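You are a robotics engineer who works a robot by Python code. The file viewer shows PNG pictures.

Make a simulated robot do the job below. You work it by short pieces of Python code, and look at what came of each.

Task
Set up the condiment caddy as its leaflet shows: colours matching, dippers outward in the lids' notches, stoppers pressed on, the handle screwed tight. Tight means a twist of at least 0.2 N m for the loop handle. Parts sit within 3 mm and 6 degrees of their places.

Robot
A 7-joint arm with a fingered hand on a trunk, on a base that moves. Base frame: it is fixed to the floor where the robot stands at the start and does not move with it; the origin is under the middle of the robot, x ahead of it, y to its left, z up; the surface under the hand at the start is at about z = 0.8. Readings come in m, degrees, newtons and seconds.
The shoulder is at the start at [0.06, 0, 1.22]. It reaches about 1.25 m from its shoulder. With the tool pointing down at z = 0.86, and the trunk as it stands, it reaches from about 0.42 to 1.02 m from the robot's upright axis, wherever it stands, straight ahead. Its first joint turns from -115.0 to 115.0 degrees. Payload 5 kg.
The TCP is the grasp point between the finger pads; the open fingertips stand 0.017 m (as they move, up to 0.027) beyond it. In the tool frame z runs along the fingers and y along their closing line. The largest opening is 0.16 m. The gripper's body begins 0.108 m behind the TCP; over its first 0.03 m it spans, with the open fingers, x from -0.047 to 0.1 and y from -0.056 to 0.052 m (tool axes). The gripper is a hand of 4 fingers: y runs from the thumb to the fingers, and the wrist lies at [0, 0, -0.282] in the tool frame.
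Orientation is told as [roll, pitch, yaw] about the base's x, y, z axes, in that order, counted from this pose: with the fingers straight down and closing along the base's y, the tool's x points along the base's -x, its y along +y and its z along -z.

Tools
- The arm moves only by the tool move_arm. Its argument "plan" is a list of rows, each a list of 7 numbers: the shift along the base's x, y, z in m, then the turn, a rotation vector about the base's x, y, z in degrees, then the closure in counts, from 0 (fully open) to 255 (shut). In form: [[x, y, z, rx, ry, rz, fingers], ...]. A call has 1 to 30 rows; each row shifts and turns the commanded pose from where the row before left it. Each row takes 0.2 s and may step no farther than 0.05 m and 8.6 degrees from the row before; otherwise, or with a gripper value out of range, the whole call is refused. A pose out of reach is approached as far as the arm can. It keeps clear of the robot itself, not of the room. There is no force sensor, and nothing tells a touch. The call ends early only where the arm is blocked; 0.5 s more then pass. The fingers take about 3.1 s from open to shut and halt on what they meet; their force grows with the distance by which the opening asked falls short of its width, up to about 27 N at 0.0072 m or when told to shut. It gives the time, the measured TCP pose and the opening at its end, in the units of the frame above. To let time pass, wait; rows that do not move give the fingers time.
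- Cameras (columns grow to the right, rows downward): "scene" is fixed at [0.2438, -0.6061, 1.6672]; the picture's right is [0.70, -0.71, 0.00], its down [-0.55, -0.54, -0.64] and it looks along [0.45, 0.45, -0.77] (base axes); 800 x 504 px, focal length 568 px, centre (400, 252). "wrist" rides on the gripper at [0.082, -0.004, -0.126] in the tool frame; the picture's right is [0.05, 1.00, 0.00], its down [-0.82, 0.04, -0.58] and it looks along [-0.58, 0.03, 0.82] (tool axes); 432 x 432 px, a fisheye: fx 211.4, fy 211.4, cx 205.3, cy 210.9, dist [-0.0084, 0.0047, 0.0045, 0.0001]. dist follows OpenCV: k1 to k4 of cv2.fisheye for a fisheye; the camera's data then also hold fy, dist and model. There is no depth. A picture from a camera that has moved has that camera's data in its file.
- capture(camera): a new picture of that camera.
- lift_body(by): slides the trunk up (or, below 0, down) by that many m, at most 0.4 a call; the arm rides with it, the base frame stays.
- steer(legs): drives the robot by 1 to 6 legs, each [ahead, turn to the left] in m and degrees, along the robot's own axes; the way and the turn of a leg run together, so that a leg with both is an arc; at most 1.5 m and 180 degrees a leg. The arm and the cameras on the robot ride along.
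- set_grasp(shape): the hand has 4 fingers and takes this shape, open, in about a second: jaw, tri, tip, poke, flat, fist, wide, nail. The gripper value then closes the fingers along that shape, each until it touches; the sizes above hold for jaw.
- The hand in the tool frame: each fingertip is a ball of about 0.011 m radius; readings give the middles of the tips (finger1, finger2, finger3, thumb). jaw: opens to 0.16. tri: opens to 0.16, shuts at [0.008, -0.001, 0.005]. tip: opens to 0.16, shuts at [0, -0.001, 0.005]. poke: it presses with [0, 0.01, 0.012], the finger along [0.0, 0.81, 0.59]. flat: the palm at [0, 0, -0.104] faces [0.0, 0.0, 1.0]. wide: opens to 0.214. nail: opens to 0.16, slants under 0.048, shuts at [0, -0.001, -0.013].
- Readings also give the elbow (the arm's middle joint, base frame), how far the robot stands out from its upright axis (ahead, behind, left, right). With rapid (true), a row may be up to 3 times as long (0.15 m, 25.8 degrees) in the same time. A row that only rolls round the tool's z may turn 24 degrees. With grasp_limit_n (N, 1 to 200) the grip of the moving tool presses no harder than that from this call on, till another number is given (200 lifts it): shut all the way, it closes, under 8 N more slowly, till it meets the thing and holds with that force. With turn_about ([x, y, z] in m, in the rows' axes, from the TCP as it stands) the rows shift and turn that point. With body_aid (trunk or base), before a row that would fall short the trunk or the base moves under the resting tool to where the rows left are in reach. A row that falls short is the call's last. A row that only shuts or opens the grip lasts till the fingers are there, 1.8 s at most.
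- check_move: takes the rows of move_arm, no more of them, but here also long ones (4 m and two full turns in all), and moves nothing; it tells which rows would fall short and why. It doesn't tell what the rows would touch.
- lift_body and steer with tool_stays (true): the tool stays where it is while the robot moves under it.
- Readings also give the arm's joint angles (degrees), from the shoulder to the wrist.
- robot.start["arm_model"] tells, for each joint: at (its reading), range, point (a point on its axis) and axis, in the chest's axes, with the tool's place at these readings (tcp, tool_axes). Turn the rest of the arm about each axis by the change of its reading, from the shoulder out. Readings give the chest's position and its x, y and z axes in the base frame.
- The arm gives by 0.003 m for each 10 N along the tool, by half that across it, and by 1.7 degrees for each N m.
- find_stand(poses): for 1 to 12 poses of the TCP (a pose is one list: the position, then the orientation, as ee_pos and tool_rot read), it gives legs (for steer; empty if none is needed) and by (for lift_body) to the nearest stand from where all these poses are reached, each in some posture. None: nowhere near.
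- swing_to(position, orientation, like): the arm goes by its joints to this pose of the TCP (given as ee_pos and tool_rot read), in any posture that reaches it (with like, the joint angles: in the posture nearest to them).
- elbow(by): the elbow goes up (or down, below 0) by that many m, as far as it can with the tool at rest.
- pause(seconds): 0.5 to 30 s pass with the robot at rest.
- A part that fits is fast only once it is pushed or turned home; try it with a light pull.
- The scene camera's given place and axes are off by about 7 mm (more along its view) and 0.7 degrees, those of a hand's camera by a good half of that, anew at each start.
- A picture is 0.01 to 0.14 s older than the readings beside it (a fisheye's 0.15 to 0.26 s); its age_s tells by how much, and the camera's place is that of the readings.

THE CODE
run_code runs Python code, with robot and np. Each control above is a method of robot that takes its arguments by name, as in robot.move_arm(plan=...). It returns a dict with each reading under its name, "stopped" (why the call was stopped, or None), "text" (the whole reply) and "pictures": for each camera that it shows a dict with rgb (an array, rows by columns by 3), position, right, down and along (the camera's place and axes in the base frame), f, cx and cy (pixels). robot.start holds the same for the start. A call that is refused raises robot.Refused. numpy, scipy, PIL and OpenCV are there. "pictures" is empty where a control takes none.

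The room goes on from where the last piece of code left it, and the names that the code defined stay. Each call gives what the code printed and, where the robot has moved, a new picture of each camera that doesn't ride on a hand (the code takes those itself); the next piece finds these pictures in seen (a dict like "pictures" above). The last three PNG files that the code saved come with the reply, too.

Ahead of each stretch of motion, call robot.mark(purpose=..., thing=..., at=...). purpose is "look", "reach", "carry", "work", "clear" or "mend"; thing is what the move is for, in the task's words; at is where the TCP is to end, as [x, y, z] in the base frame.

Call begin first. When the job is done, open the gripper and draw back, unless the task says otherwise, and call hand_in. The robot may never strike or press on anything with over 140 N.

Request:
begin()

```text
The code runs in /workdir/runs/start0.
time_s: 0.0
ee_pos: [0.7051, -0.1631, 1.036]
tool_rot: [0.1, 0.0, 0.1]
grip_width: 0.1601
shape: jaw
fingertips: [[0.0303, 0.0897, 0.0069], [-0.0003, 0.0896, 0.0075], [-0.0301, 0.09, 0.008], [0.0007, -0.0912, 0.0039]]
joint angles: [29.2, 34.6, 20.0, 102.0, -15.6, 46.1, -91.6]
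elbow: [0.3421, -0.1411, 1.6057]
trunk travel left (down, up): [-0.575, 0.415]
robot x, y, heading: [-0.0033, 0.0021, -0.1]
stands out: [0.76, 0.31, 0.35, 0.35]
chest position: [0.0008, -0.0013, 1.2214]
chest axes: [[1.0, 0.0, -0.0001], [0.0, 1.0, 0.0], [0.0001, 0.0, 1.0]]
at 0 s; pictures: scene
```

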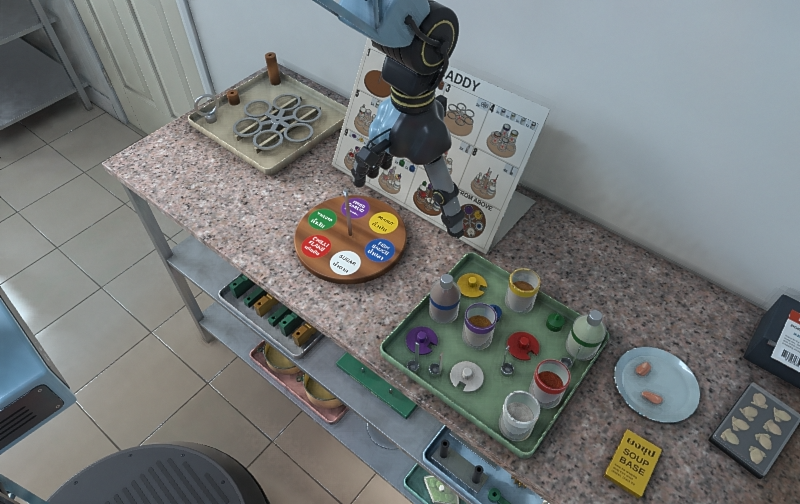

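```python
from PIL import Image
import cv2, json
print({k:v for k,v in robot.start.items() if k not in('pictures',)})
s=robot.capture(camera='scene'); w=robot.capture(camera='wrist')
sc=s['pictures']['scene']; wr=w['pictures']['wrist']
print({k:v for k,v in sc.items() if k!='rgb'}); print({k:v for k,v in wr.items() if k!='rgb'})
def crop(p,box,k,name):
    im=Image.fromarray(p['rgb'] if isinstance(p,dict) else p).crop(box); im=im.resize((int(im.width*k),int(im.height*k)),Image.LANCZOS); im.save(name)
crop(sc,(320,30,560,260),5,'a.png')
crop(wr,(0,0,432,432),2.5,'b.png')
crop(sc,(370,240,630,470),5,'c.png')
```

```text
{'stopped': None, 'text': 'time_s: 0.0\nee_pos: [0.7051, -0.1631, 1.036]\ntool_rot: [0.1, 0.0, 0.1]\ngrip_width: 0.1601\nshape: jaw\nfingertips: [[0.0303, 0.0897, 0.0069], [-0.0003, 0.0896, 0.0075], [-0.0301, 0.09, 0.008], [0.0007, -0.0912, 0.0039]]\njoint angles: [29.2, 34.6, 20.0, 102.0, -15.6, 46.1, -91.6]\nelbow: [0.3421, -0.1411, 1.6057]\ntrunk travel left (down, up): [-0.575, 0.415]\nrobot x, y, heading: [-0.0033, 0.0021, -0.1]\nstands out: [0.76, 0.31, 0.35, 0.35]\nchest position: [0.0008, -0.0013, 1.2214]\nchest axes: [[1.0, 0.0, -0.0001], [0.0, 1.0, 0.0], [0.0001, 0.0, 1.0]]', 'time_s': 0.0, 'ee_pos': [0.7051, -0.1631, 1.036], 'tool_rot': [0.1, 0.0, 0.1], 'grip_width': 0.1601, 'shape': 'jaw', 'fingertips': [[0.0303, 0.0897, 0.0069], [-0.0003, 0.0896, 0.0075], [-0.0301, 0.09, 0.008], [0.0007, -0.0912, 0.0039]], 'joint angles': [29.2, 34.6, 20.0, 102.0, -15.6, 46.1, -91.6], 'elbow': [0.3421, -0.1411, 1.6057], 'trunk travel left (down, up)': [-0.575, 0.415], 'robot x, y, heading': [-0.0033, 0.0021, -0.1], 'stands out': [0.76, 0.31, 0.35, 0.35], 'chest position': [0.0008, -0.0013, 1.2214], 'chest axes': [[1.0, 0.0, -0.0001], [0.0, 1.0, 0.0], [0.0001,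 0.0, 1.0]], 'arm_model': {'at': [29.24, 34.63, 20.01, 102.0, -15.58, 46.08, -91.61], 'range': [[-112.0, 112.0], [-18.0, 155.0], [-147.0, 147.0], [2.0, 147.0], [-164.0, 164.0], [-115.0, 115.0], [-172.0, 172.0]], 'point': [[0.0599, 0.0, -0.0999], [0.0599, 0.0, 0.0001], [0.1341, -0.0415, 0.1233], [0.3437, -0.142, 0.3878], [0.4785, -0.1573, 0.3156], [0.7042, -0.1634, 0.0983], [0.7042, -0.1634, 0.0283]], 'axis': [[0.0001, 0.0, -1.0], [0.4885, 0.8726, 0.0], [0.4958, -0.2776, 0.8229], [0.2133, 0.9574, 0.1945], [0.7204, -0.0196, -0.6933], [0.0281, 0.9996, 0.0009], [0.0005, 0.0009, -1.0]], 'slides': [False, False, False, False, False, False, False], 'tcp': [0.7043, -0.1632, -0.1834], 'tool_axes': [[-1.0, 0.0001, -0.0005], [0.0001, 1.0, 0.0009], [0.0005, 0.0009, -1.0]]}}
{'position': array([ 0.2438, -0.6061,  1.6672]), 'right': array([ 0.7047, -0.7095,  0.    ]), 'down': array([-0.5482, -0.5444, -0.635 ]), 'along': array([ 0.4505,  0.4474, -0.7725]), 'f': 568.5, 'cx': 400.0, 'cy': 252.0, 'age_s': 0.037}
{'position': array([ 0.6231, -0.1689,  1.1603]), 'right': array([-0.052 ,  0.9987,  0.0019]), 'down': array([0.8154, 0.0413, 0.5775]), 'along': array([ 0.5766,  0.0315, -0.8165]), 'f': 211.4, 'cx': 205.3, 'cy': 210.9, 'fy': 211.4, 'dist': array([-0.0084,  0.0047,  0.0045,  0.0001]), 'model': 'fisheye', 'age_s': 0.238}
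at 0 s; pictures: a.png, b.png, c.png
```

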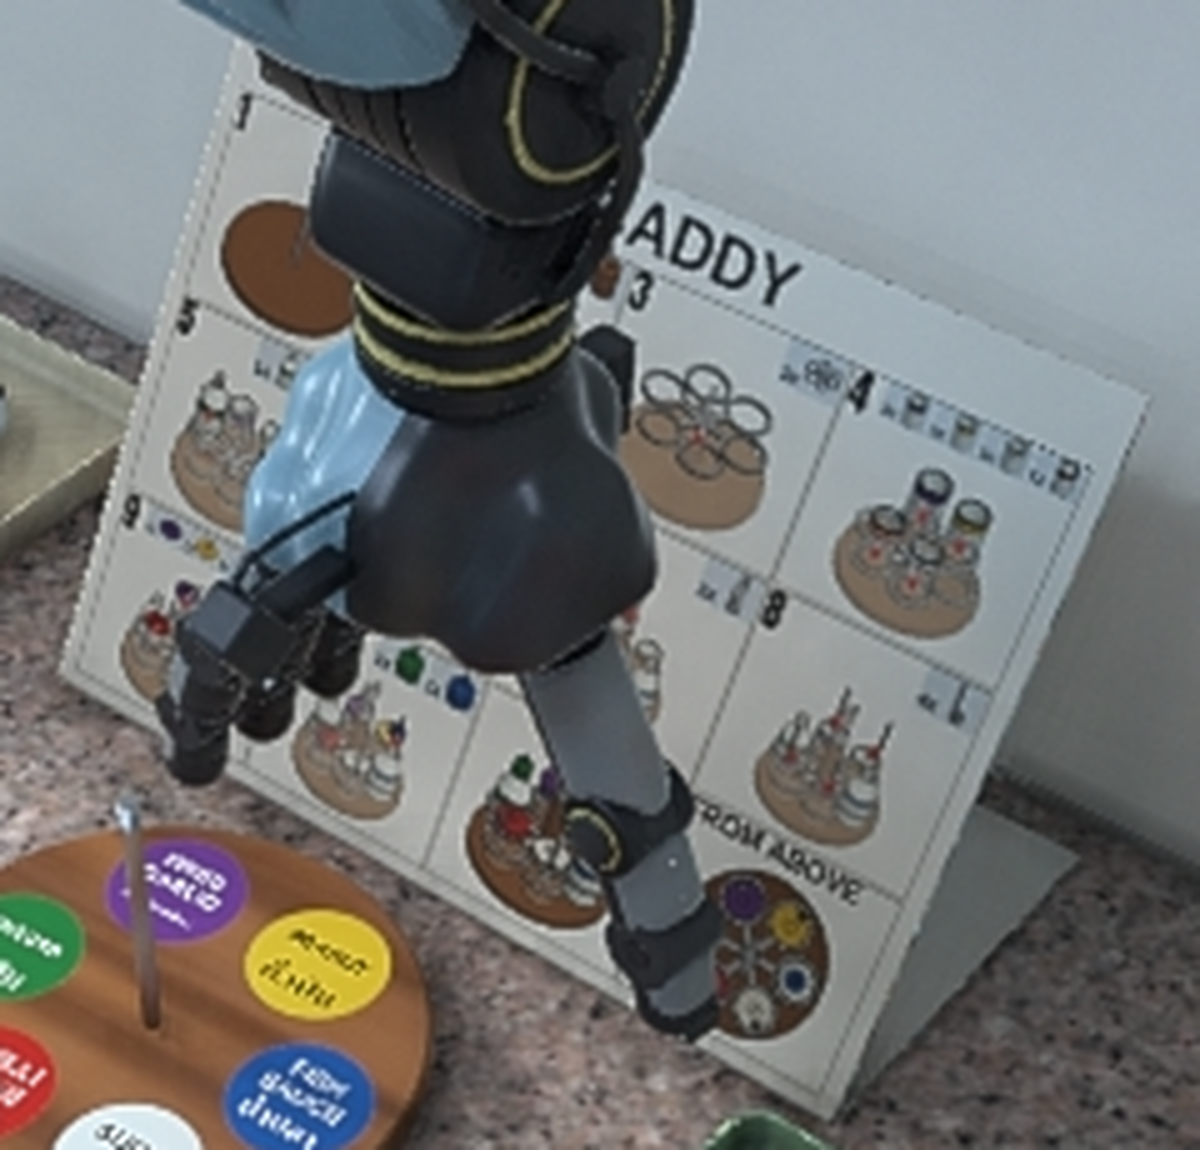

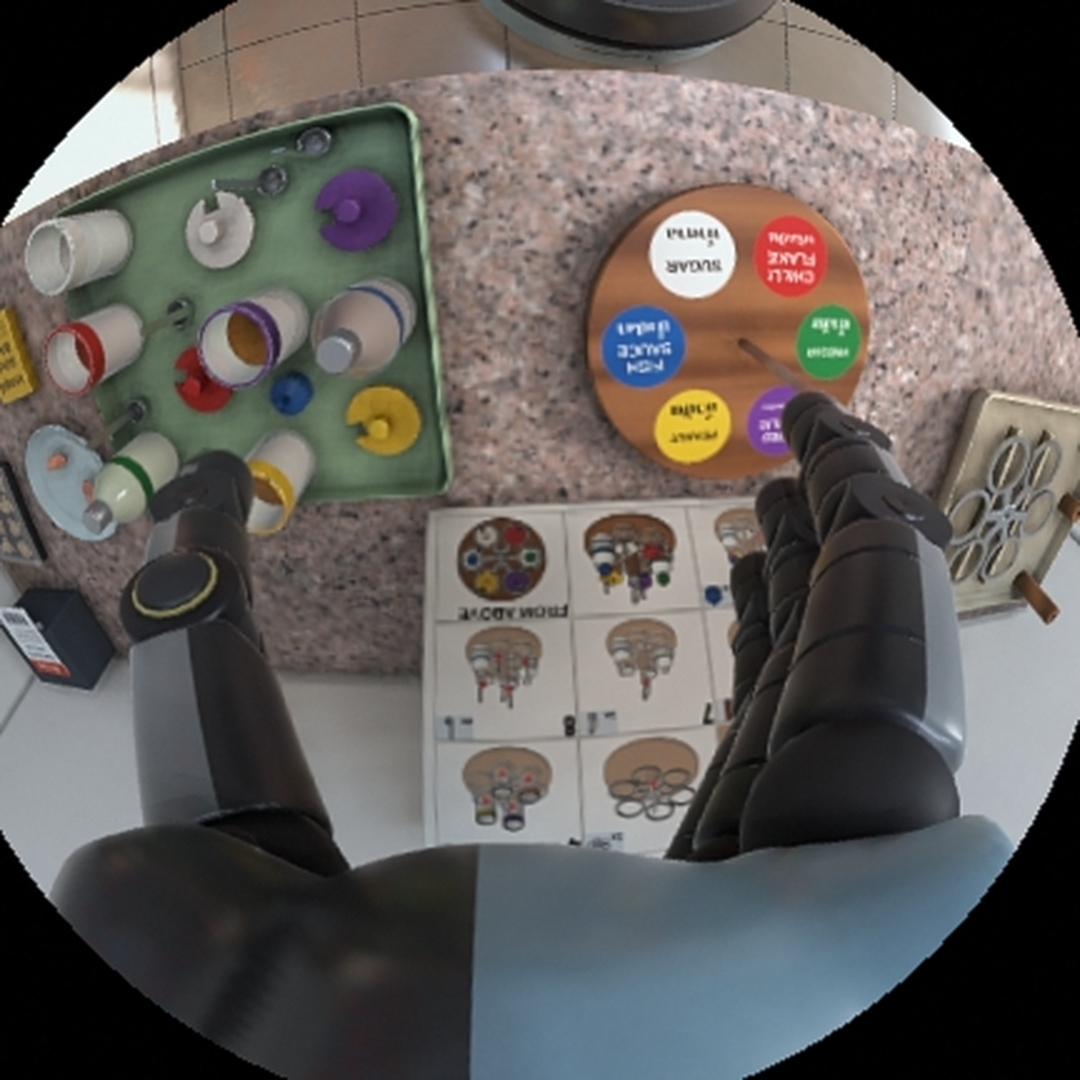

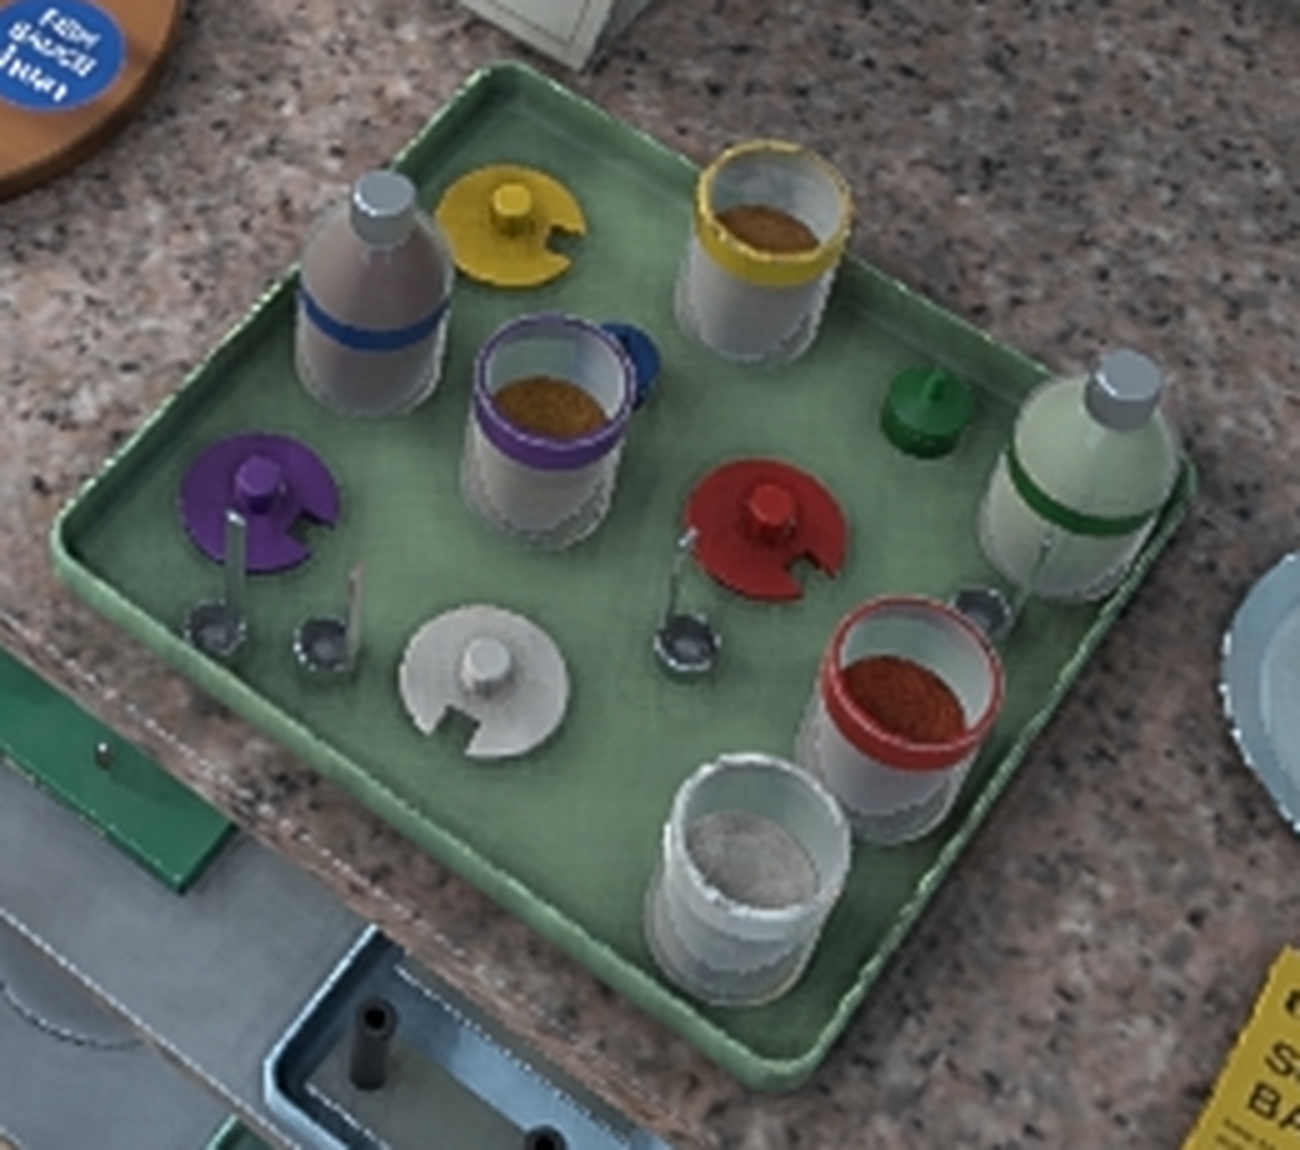

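```python
crop(sc,(180,40,360,185),7,'a.png')
crop(sc,(285,175,415,295),9,'b.png')
def ray(p,u,v):
    if p.get('model')=='fisheye':
        x=(u-p['cx'])/p['f']; y=(v-p['cy'])/p['fy']; td=np.hypot(x,y); t=td; k=p['dist']
        for _ in range(20): t=td/(1+k[0]*t**2+k[1]*t**4+k[2]*t**6+k[3]*t**8)
        s=np.sin(t)/max(td,1e-9); d=np.array([x*s,y*s,np.cos(t)])
    else:
        d=np.array([(u-p['cx'])/p['f'],(v-p['cy'])/p['f'],1.]); d/=np.linalg.norm(d)
    return d[0]*p['right']+d[1]*p['down']+d[2]*p['along']
def onz(p,u,v,z):
    d=ray(p,u,v); return p['position']+d*(z-p['position'][2])/d[2]
def proj(p,X):
    X=np.asarray(X,float); D=X-p['position']; x=D@p['right']; y=D@p['down']; z=D@p['along']
    if p.get('model')=='fisheye':
        r=np.hypot(x,y); t=np.arctan2(r,z); k=p['dist']; td=t*(1+k[0]*t**2+k[1]*t**4+k[2]*t**6+k[3]*t**8); s=td/np.maximum(r,1e-12)
        return np.stack([p['cx']+p['f']*x*s,p['cy']+p['fy']*y*s],-1)
    return np.stack([p['cx']+p['f']*x/z,p['cy']+p['f']*y/z],-1)
def tri(obs):
    A=np.zeros((3,3));b=np.zeros(3)
    for p,u,v in obs:
        d=ray(p,u,v);M=np.eye(3)-np.outer(d,d);A+=M;b+=M@p['position']
    X=np.linalg.solve(A,b); return X,[np.round(proj(p,X)-[u,v],1) for p,u,v in obs]
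np.set_printoptions(precision=4,suppress=True,linewidth=160)
for n,a,b in [('rodbase',(350,235),(743/2.5,343/2.5)),('white',(345.5,263),(692/2.5,254/2.5)),('blue',(380,250),(643/2.5,346/2.5)),('yellow',(383.5,222),(692/2.5,426/2.5)),('purple knob',(370+259/5,240+475/5),(347/2.5,211/2.5)),('bluebottle top',(370+383/5,240+195/5),(334/2.5,353/2.5))]:
    print(n,tri([(sc,*a),(wr,*b)]))
for n,a in [('ring',(273,122)),('tube',(275,82)),('short',(234,102)),('loop',(208,118)),('leafL',(333,163)),('leafR',(487,253))]: print(n,onz(sc,*a,0.805))
# rectified leaflet from wrist
def virt(p,center,fovdeg,n,up=(0,0,1)):
    a=np.asarray(center,float)-p['position'];a/=np.linalg.norm(a); r=np.cross(a,up);r/=np.linalg.norm(r);d=np.cross(a,r)
    f=n/2/np.tan(np.radians(fovdeg/2)); uu,vv=np.meshgrid(np.arange(n)-n/2,np.arange(n)-n/2)
    X=p['position']+a+uu[...,None]/f*r+vv[...,None]/f*d; m=proj(p,X).astype(np.float32)
    return cv2.remap(p['rgb'],m[...,0],m[...,1],cv2.INTER_CUBIC)
Image.fromarray(virt(wr,wr['position']+ray(wr,235,270),45,1100)).save('c.png')
```

```text
rodbase (array([ 0.7026, -0.0044,  0.8112]), [array([-1.8, -0.8]), array([-2.1,  0.5])])
white (array([ 0.6458, -0.0549,  0.8164]), [array([-2. , -0.6]), array([-2.2,  0.8])])
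blue (array([ 0.7153, -0.0777,  0.8132]), [array([-1.9,  0. ]), array([-1.7,  1.3])])
yellow (array([ 0.7717, -0.03  ,  0.8134]), [array([-1.6,  0. ]), array([-1.4,  1. ])])
purple knob (array([ 0.6293, -0.2725,  0.8231]), [array([-1.4,  0.4]), array([-0.9,  1.3])])
bluebottle top (array([ 0.7021, -0.2587,  0.9008]), [array([-1. ,  0.6]), array([-0.6,  1.4])])
ring [0.8189 0.3978 0.805 ]
tube [0.9238 0.5278 0.805 ]
short [0.7987 0.5315 0.805 ]
loop [0.7169 0.5226 0.805 ]
leafL [0.8244 0.1833 0.805 ]
leafR [ 0.865  -0.2295  0.805 ]
at 0 s; pictures: a.png, b.png, c.png
```

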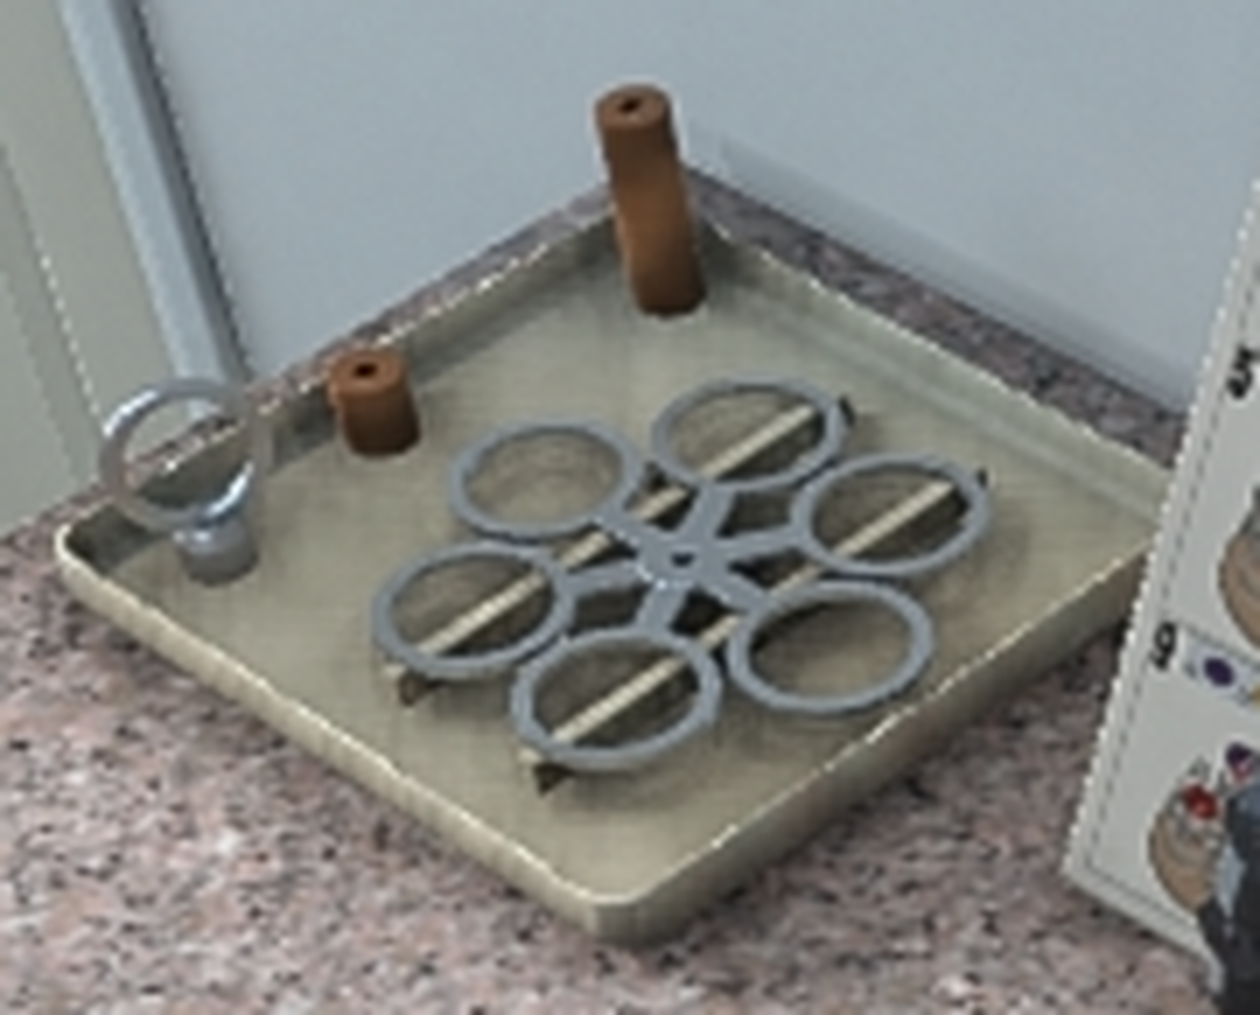

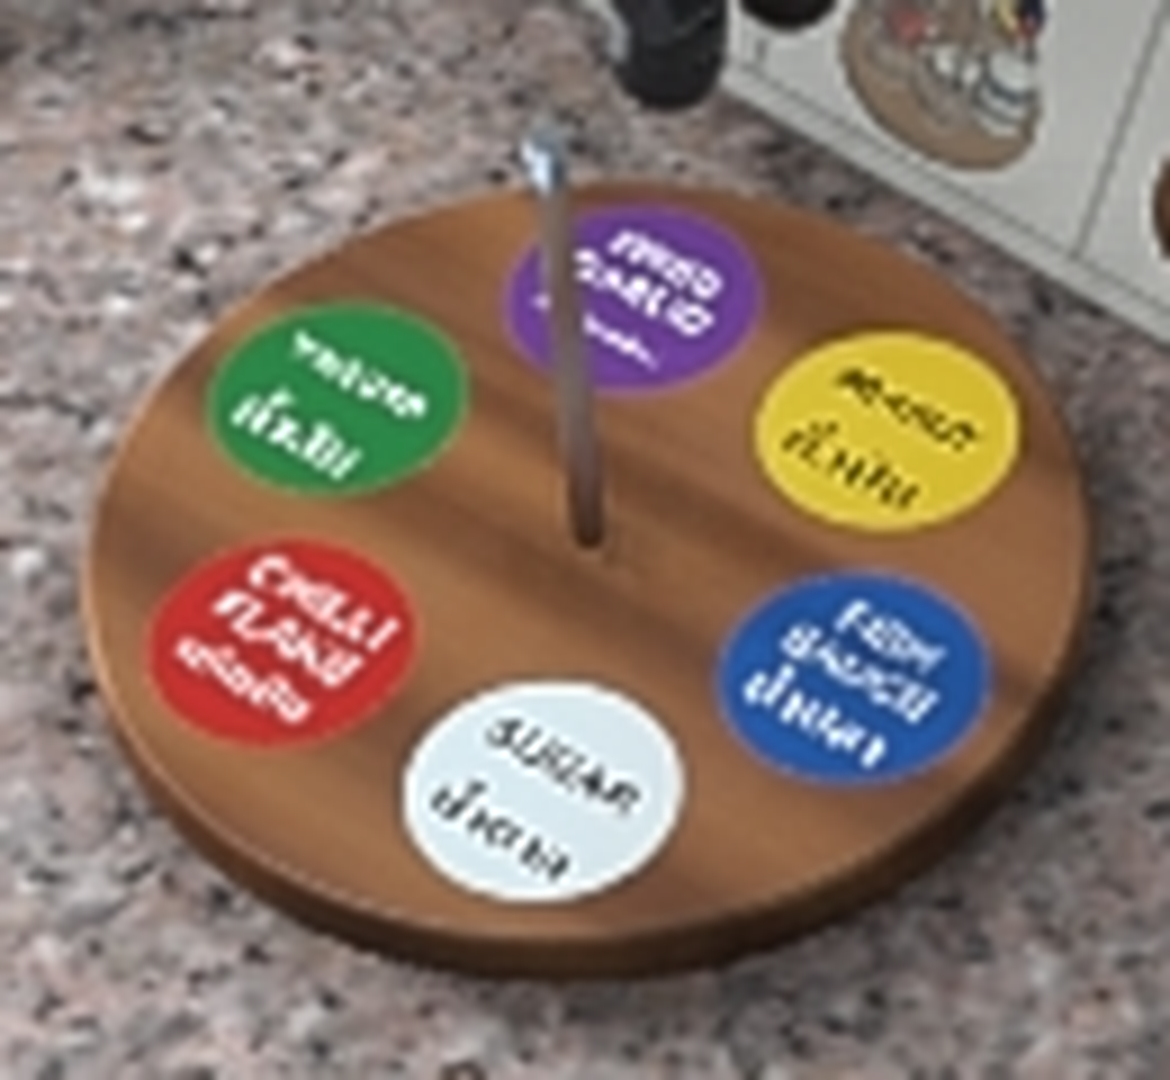

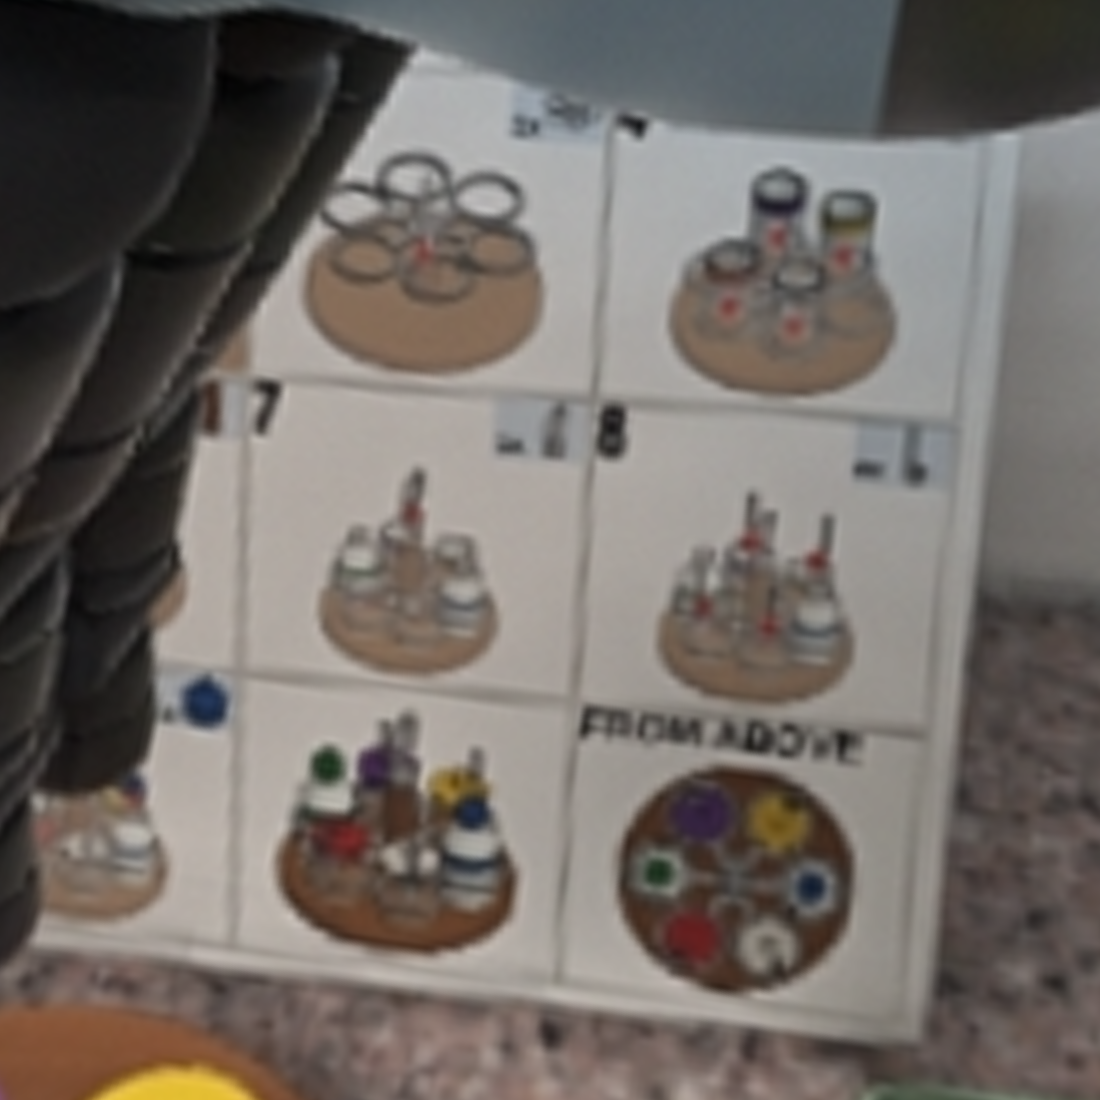

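```python
print(w['text']); print(s['text'])
for i in range(2):
    q=robot.capture(camera='wrist'); print(q['ee_pos'],q['tool_rot'],q['pictures']['wrist']['position'],q['pictures']['wrist']['along'],q['time_s'], np.abs(q['pictures']['wrist']['rgb'].astype(float)-wr['rgb']).mean())
print(repr(wr['position']),repr(wr['right']))
P=[[0.80,0.53,0.825,0,0,0],[0.925,0.53,0.865,0,0,0],[0.82,0.39,0.825,0,0,0],[0.70,0,0.83,0,0,0],[0.58,-0.52,0.86,0,0,0],[0.8,-0.53,0.88,0,0,0],[0.57,-0.29,0.86,0,0,0]]
print(robot.find_stand(poses=P)['text'])
print(robot.check_move(plan=[[0.095,0.69,0,0,0,0,0],[0,0,-0.21,0,0,0,0],[0.125,0,0.04,0,0,0,0]])['text'])
for a in [(104,164),(230,275),(400,402),(540,503)]: print(onz(sc,*a,0.8))
for n,a in [('tube',(180+668/7,40+297/7)),('short',(180+382/7,40+435/7)),('loop',(180+220/7,40+562/7))]: print(n,onz(sc,*a,0.803))
print(tri([(sc,180+633/7,40+105/7),(wr,1050/2.5,616/2.5)]))
import os; print(os.listdir('.'), os.cpu_count(), cv2.__version__)
```

```text
taken
taken
Traceback (most recent call last):
  File "code3", line 4, in <module>
    q=robot.capture(camera='wrist'); print(q['ee_pos'],q['tool_rot'],q['pictures']['wrist']['position'],q['pictures']['wrist']['along'],q['time_s'], np.abs(q['pictures']['wrist']['rgb'].astype(float)-wr['rgb']).mean())
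                                           ~^^^^^^^^^^
KeyError: 'ee_pos'
at 0 s; pictures: none, as the robot has not moved
```

```python
print(w.keys())
for i in range(2):
    q=robot.capture(camera='wrist'); print(q['pictures']['wrist']['position'],q['pictures']['wrist']['along'], np.abs(q['pictures']['wrist']['rgb'].astype(float)-wr['rgb']).mean())
print(wr['position'].tolist(),wr['right'].tolist())
P=[[0.80,0.53,0.825,0,0,0],[0.925,0.53,0.865,0,0,0],[0.82,0.39,0.825,0,0,0],[0.70,0,0.83,0,0,0],[0.58,-0.52,0.86,0,0,0],[0.8,-0.53,0.88,0,0,0],[0.57,-0.29,0.86,0,0,0]]
print(robot.find_stand(poses=P)['text'])
print(robot.check_move(plan=[[0.095,0.69,0,0,0,0,0],[0,0,-0.21,0,0,0,0],[0.125,0,0.04,0,0,0,0]])['text'])
for a in [(104,164),(230,275),(400,402),(540,503)]: print(onz(sc,*a,0.8))
for n,a in [('tube',(180+668/7,40+297/7)),('short',(180+382/7,40+435/7)),('loop',(180+220/7,40+562/7))]: print(n,onz(sc,*a,0.803))
print(tri([(sc,180+633/7,40+105/7),(wr,1050/2.5,616/2.5)]))
import os; print(os.listdir('.'), os.cpu_count(), cv2.__version__)
```

```text
dict_keys(['stopped', 'text', 'taken', 'pictures'])
[ 0.6231 -0.1689  1.1603] [ 0.5766  0.0315 -0.8165] 1.3832268804298125
[ 0.6231 -0.1689  1.1603] [ 0.5766  0.0315 -0.8165] 4.824234825102881
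[0.6231, -0.1689, 1.1603] [-0.052, 0.9987, 0.0019]
legs: [[0.0, 26.6], [0.1677, 0.0], [0.0, -26.6]]
by: 0.0
would fall short: row 3 (row 3: the arm is stretched; short by 0.066 m and 0.0 degrees; no clear posture reaches the last pose from here; it does with the base 0.2 m ahead and 0.0 to the left; it does with the tool turned by [21.0, -21.0, 0.0] degrees about the base axes; with body_aid the robot looks for a place from which the rows are in reach)
fingertips at the last pose, as now bent (base frame): [[0.894, 0.617, 0.86], [0.924, 0.617, 0.86], [0.954, 0.617, 0.86], [0.924, 0.435, 0.862]]
[0.4605 0.5529 0.8   ]
[0.4802 0.0866 0.8   ]
[ 0.526  -0.3259  0.8   ]
[ 0.5584 -0.5795  0.8   ]
tube [0.925  0.5281 0.803 ]
short [0.8007 0.5327 0.803 ]
loop [0.7188 0.5117 0.803 ]
(array([0.9095, 0.5022, 0.8982]), [array([-0.2,  0.7]), array([0.1, 0.5])])
['now.json', '.link', '.new', 'a.png', '.mark', 'c.png', '.shown', 'printed.txt', 'pics', 'b.png'] 2 4.12.0
at 0 s; pictures: scene
```

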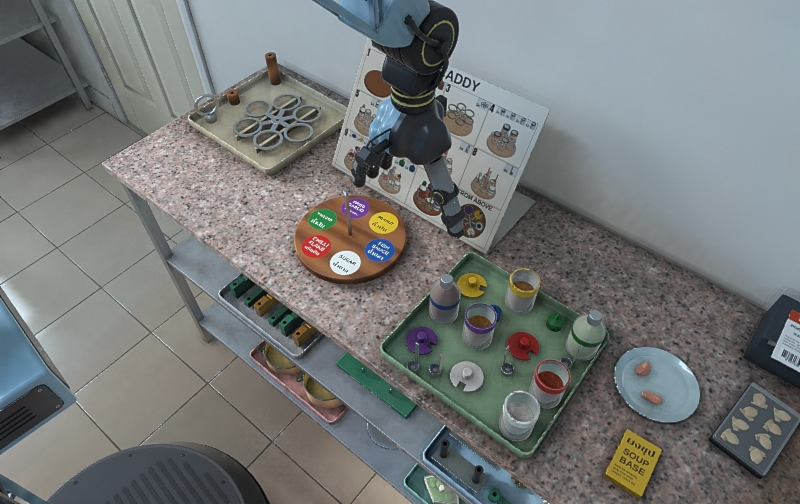

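```python
from scipy.optimize import least_squares
from scipy.spatial.transform import Rotation as Rot
crop(sc,(0,380,330,504),4,'a.png'); crop(wr,(170,0,340,50),7,'b.png')
b=onz(sc,487,253,0.8); l=onz(sc,333,163,0.8); t=(l-b)/np.linalg.norm(l-b)
d=ray(sc,549,109); k=((b-sc['position'])@t)/(d@t); print('leaflet',b,l,'top',sc['position']+k*d)
for z in (0.1,0.2,0.3,0.4):
    print(z,[onz(sc,*a,z)[:2].round(3) for a in [(60,490),(150,445),(215,455),(255,480),(268,503)]], [onz(wr,*a,z)[:2].round(3) for a in [(194,0),(220,20),(260,27),(290,17)]])
```

```text
leaflet [ 0.8686 -0.2274  0.8   ] [0.8278 0.1879 0.8   ] top [ 1.0047 -0.214   1.0641]
0.1 [array([-0.059,  0.366]), array([0.172, 0.305]), array([0.284, 0.153]), array([0.321, 0.019]), array([ 0.311, -0.053])] [array([ 0.2 , -0.24]), array([ 0.304, -0.116]), array([0.314, 0.072]), array([0.222, 0.216])]
0.2 [array([-0.039,  0.304]), array([0.176, 0.247]), array([0.281, 0.104]), array([ 0.317, -0.02 ]), array([ 0.306, -0.088])] [array([ 0.24 , -0.234]), array([ 0.334, -0.121]), array([0.343, 0.049]), array([0.26, 0.18])]
0.3 [array([-0.02 ,  0.242]), array([0.181, 0.189]), array([0.279, 0.056]), array([ 0.312, -0.06 ]), array([ 0.302, -0.123])] [array([ 0.28 , -0.227]), array([ 0.364, -0.126]), array([0.372, 0.026]), array([0.298, 0.143])]
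0.4 [array([-0.001,  0.18 ]), array([0.185, 0.131]), array([0.276, 0.008]), array([ 0.307, -0.1  ]), array([ 0.298, -0.159])] [array([ 0.32, -0.22]), array([ 0.394, -0.131]), array([0.401, 0.003]), array([0.336, 0.107])]
at 0 s; pictures: a.png, b.png
```

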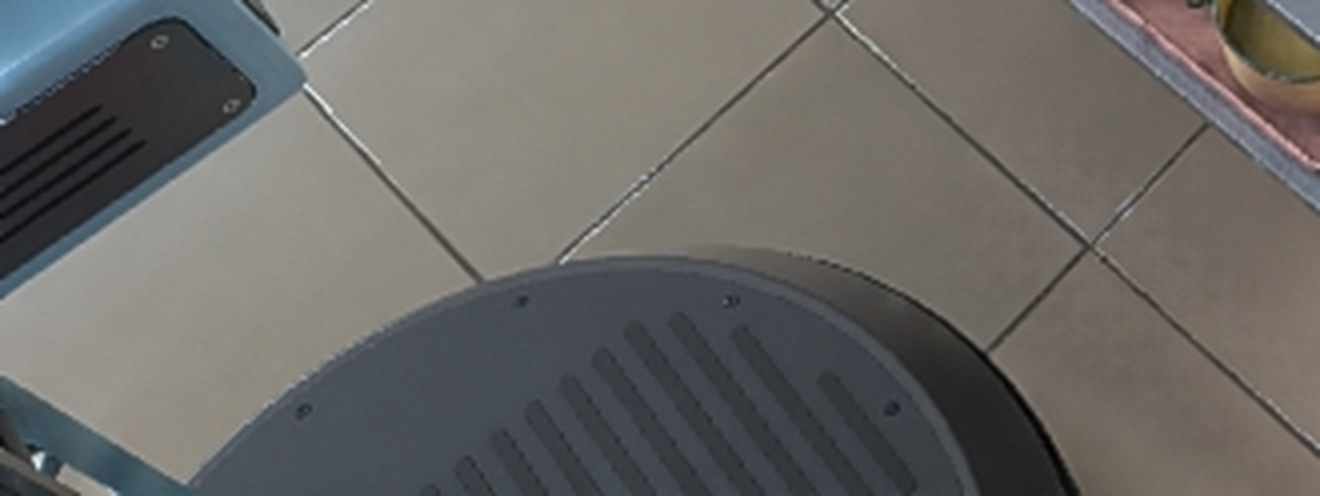

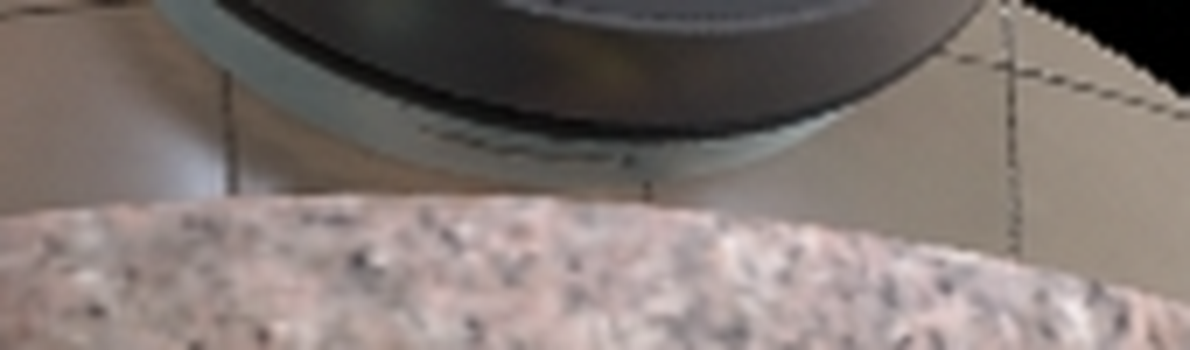

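```python
import pickle,time
R0=np.diag([-1.,1,-1])
def RM(rpy): return Rot.from_euler('xyz',rpy,degrees=True).as_matrix()@R0
def RY(yaw): return RM([0,0,yaw])
class S: pass
st=S(); st.last=robot.start; st.p=np.array(robot.start['ee_pos']); st.R=RM([0,0,0]); st.g=0; st.shape='jaw'
V=[]; SC=[]
def snap(tag='',scene=False,n=1):
    ps=[robot.capture(camera='wrist')['pictures']['wrist'] for _ in range(n)]
    p=dict(ps[-1]); 
    if n>1: p['rgb']=np.mean([q['rgb'].astype(float) for q in ps],0).round().astype(np.uint8)
    p['tag']=tag; p['ee']=np.array(st.last['ee_pos']); p['Rm']=RM(st.last['tool_rot']); p['cp']=st.p.copy(); p['cR']=st.R.copy(); p['tips']=np.array(st.last['fingertips']); p['w']=st.last['grip_width']; p['joints']=st.last.get('joint angles')
    p['raw']={k:np.array(p[k]) for k in('position','right','down','along')}
    V.append(p)
    if scene: scn(tag)
    return p
def scn(tag='',n=1):
    ps=[robot.capture(camera='scene')['pictures']['scene'] for _ in range(n)]
    q=dict(ps[-1]); q['rgb']=np.mean([a['rgb'].astype(float) for a in ps],0).round().astype(np.uint8); q['tag']=tag; q['iv']=len(V)-1; SC.append(q); return q
def rep(r):
    st.last=r
    print('t',r['time_s'],'ee',r['ee_pos'],r['tool_rot'],'w',r['grip_width'],'err mm',((np.array(r['ee_pos'])-st.p)*1e3).round(1),'stopped',r['stopped'])
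    return r
snap('start',True)
robot.mark(purpose='reach',thing='short spacer of the caddy',at=[0.80,0.53,0.83])
r=robot.steer(legs=[[0.10,0]]); print(r['text']); st.p=np.array(r['ee_pos']); rep(r)
r=robot.set_grasp(shape='tip'); print(r['text']); rep(r)
p=snap('after steer',True); crop(p,(0,0,432,432),2.5,'a.png'); print(p['position'],list(r.keys()))
```

```text
time_s: 1.4
ee_pos: [0.8036, -0.1637, 1.0359]
tool_rot: [0.1, 0.0, 0.0]
grip_width: 0.1601
shape: jaw
fingertips: [[0.0303, 0.0897, 0.0069], [-0.0003, 0.0896, 0.0075], [-0.0301, 0.09, 0.008], [0.0007, -0.0912, 0.0039]]
joint angles: [29.2, 34.6, 20.0, 102.0, -15.6, 46.1, -91.6]
elbow: [0.443, -0.1421, 1.6083]
trunk travel left (down, up): [-0.575, 0.415]
robot x, y, heading: [0.0954, -0.0005, -0.3]
stands out: [0.76, 0.31, 0.35, 0.35]
chest position: [0.0991, 0.0005, 1.2189]
chest axes: [[1.0, -0.0018, -0.0006], [0.0018, 1.0, 0.0001], [0.0006, -0.0001, 1.0]]
t 1.4 ee [0.8036, -0.1637, 1.0359] [0.1, 0.0, 0.0] w 0.1601 err mm [0. 0. 0.] stopped None
time_s: 2.3
ee_pos: [0.8025, -0.164, 1.0371]
tool_rot: [0.1, 0.0, 0.0]
grip_width: 0.1601
shape: tip
fingertips: [[0.03, 0.1215, -0.0125], [-0.0003, 0.0896, 0.0075], [-0.0298, 0.1222, -0.0118], [0.0003, -0.0934, 0.0038]]
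joint angles: [29.3, 34.6, 20.0, 102.0, -15.6, 46.1, -91.6]
elbow: [0.4423, -0.144, 1.6079]
trunk travel left (down, up): [-0.575, 0.415]
robot x, y, heading: [0.095, -0.0005, -0.3]
stands out: [0.759, 0.31, 0.35, 0.35]
chest position: [0.0991, -0.0006, 1.2186]
chest axes: [[1.0, -0.0017, -0.0001], [0.0017, 1.0, 0.0], [0.0001, 0.0, 1.0]]
t 2.3 ee [0.8025, -0.164, 1.0371] [0.1, 0.0, 0.0] w 0.1601 err mm [-1.1 -0.3  1.2] stopped None
[ 0.7209 -0.1694  1.1597] ['stopped', 'text', 'time_s', 'ee_pos', 'tool_rot', 'grip_width', 'shape', 'fingertips', 'joint angles', 'elbow', 'trunk travel left (down, up)', 'robot x, y, heading', 'stands out', 'chest position', 'chest axes', 'pictures']
at 2 s; pictures: scene, a.png
```

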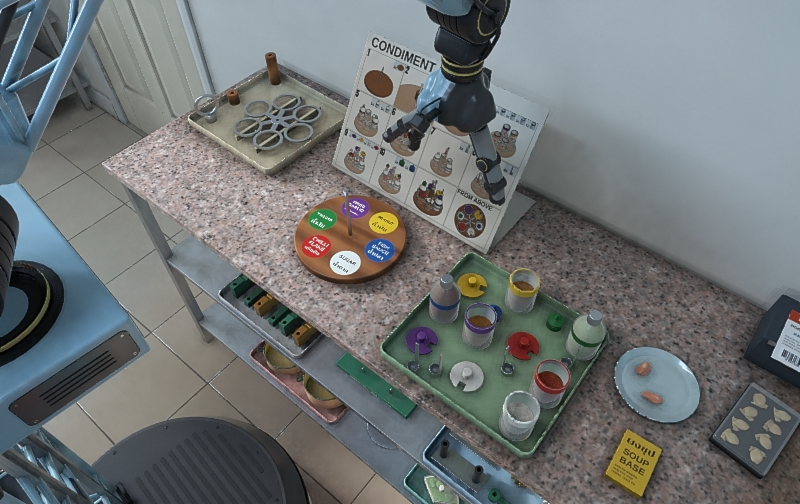

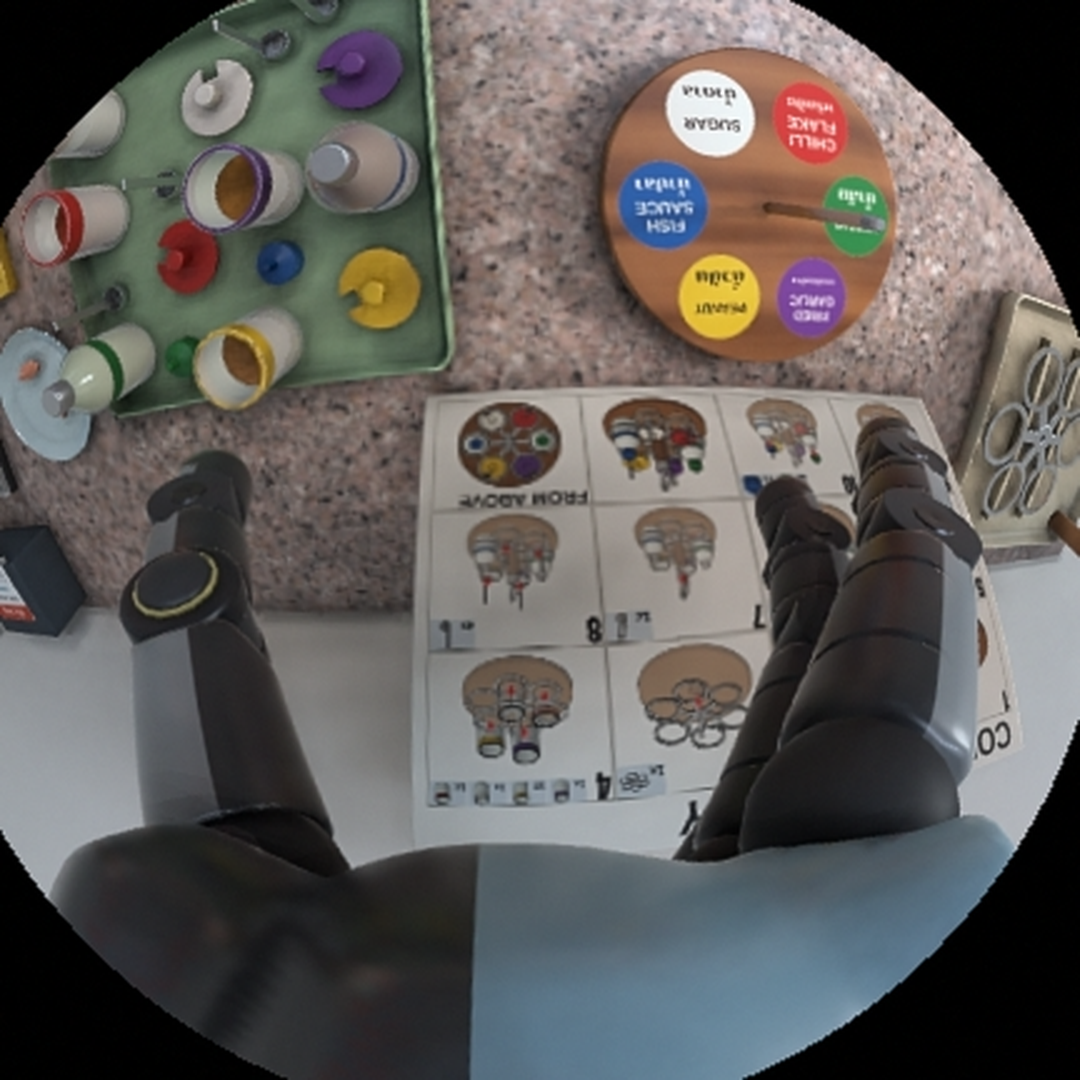

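```python
def rows_for(wps,vmax=0.045,wmax=8.0,p0=None,R0_=None,g0=None):
    # wps: list of (pos, R or None, g or None[, vmax])
    p=st.p.copy() if p0 is None else np.array(p0); R=st.R.copy() if R0_ is None else R0_; g=st.g if g0 is None else g0; rows=[]
    for wp in wps:
        P=p if wp[0] is None else np.array(wp[0],float); Q=R if len(wp)<2 or wp[1] is None else wp[1]; G=g if len(wp)<3 or wp[2] is None else wp[2]
        vm=wp[3] if len(wp)>3 else vmax
        rv=np.degrees(Rot.from_matrix(Q@R.T).as_rotvec()); d=P-p
        n=max(1,int(np.ceil(np.linalg.norm(d)/vm-1e-6)),int(np.ceil(np.linalg.norm(rv)/wmax-1e-6)))
        for i in range(n): rows.append([*(d/n),*(rv/n),float(g+(G-g)*(i+1)/n)])
        p,R,g=P,Q,G
    return [[float(x) for x in r] for r in rows],p,R,g
LOG=[]
def go(wps,vmax=0.045,wmax=8.0,**kw):
    rows,p,R,g=rows_for(wps,vmax,wmax)
    for i in range(0,len(rows),30):
        r=robot.move_arm(plan=rows[i:i+30],**kw)
        if r['stopped']: 
            print('STOPPED',r['text']); st.last=r; st.p=np.array(r['ee_pos']); st.R=RM(r['tool_rot']); st.g=g; return r
    st.p,st.R,st.g=p,R,g
    LOG.append((st.p.copy(),st.R.copy(),g,st.shape,r['ee_pos'],r['tool_rot'],r['grip_width'],r['fingertips']))
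    return rep(r)
st.shape='tip'; st.p=np.array([0.8032,-0.1638,1.0362]); st.R=RM([0.1,0,0.03])
r=go([([0.79,0.10,1.03],RY(0),100)]); print(r['fingertips'],r['pictures'].keys())
p=snap('over base',True); crop(p,(0,0,432,432),2.5,'a.png')
r=go([([0.79,0.38,0.99],RY(0),170)]); print(r['fingertips'])
p=snap('over frame',True); crop(p,(0,0,432,432),2.5,'b.png')
crop(SC[-1],(320,30,560,260),5,'c.png')
```

```text
t 4.0 ee [0.7902, 0.098, 1.0288] [-0.2, 0.0, -0.1] w 0.1061 err mm [ 0.2 -2.  -1.2] stopped None
[[0.0295, 0.1234, -0.0129], [0.0006, 0.0618, 0.007], [-0.03, 0.1234, -0.0132], [-0.0006, -0.0647, 0.0047]] dict_keys([])
t 6.0 ee [0.7887, 0.3791, 0.9899] [-0.2, 0.1, -0.2] w 0.0554 err mm [-1.3 -0.9 -0.1] stopped None
[[0.0297, 0.122, -0.0123], [-0.0006, 0.0359, 0.0062], [-0.0302, 0.1224, -0.0118], [-0.0001, -0.0421, 0.0036]]
at 6 s; pictures: scene, a.png, b.png, c.png
```

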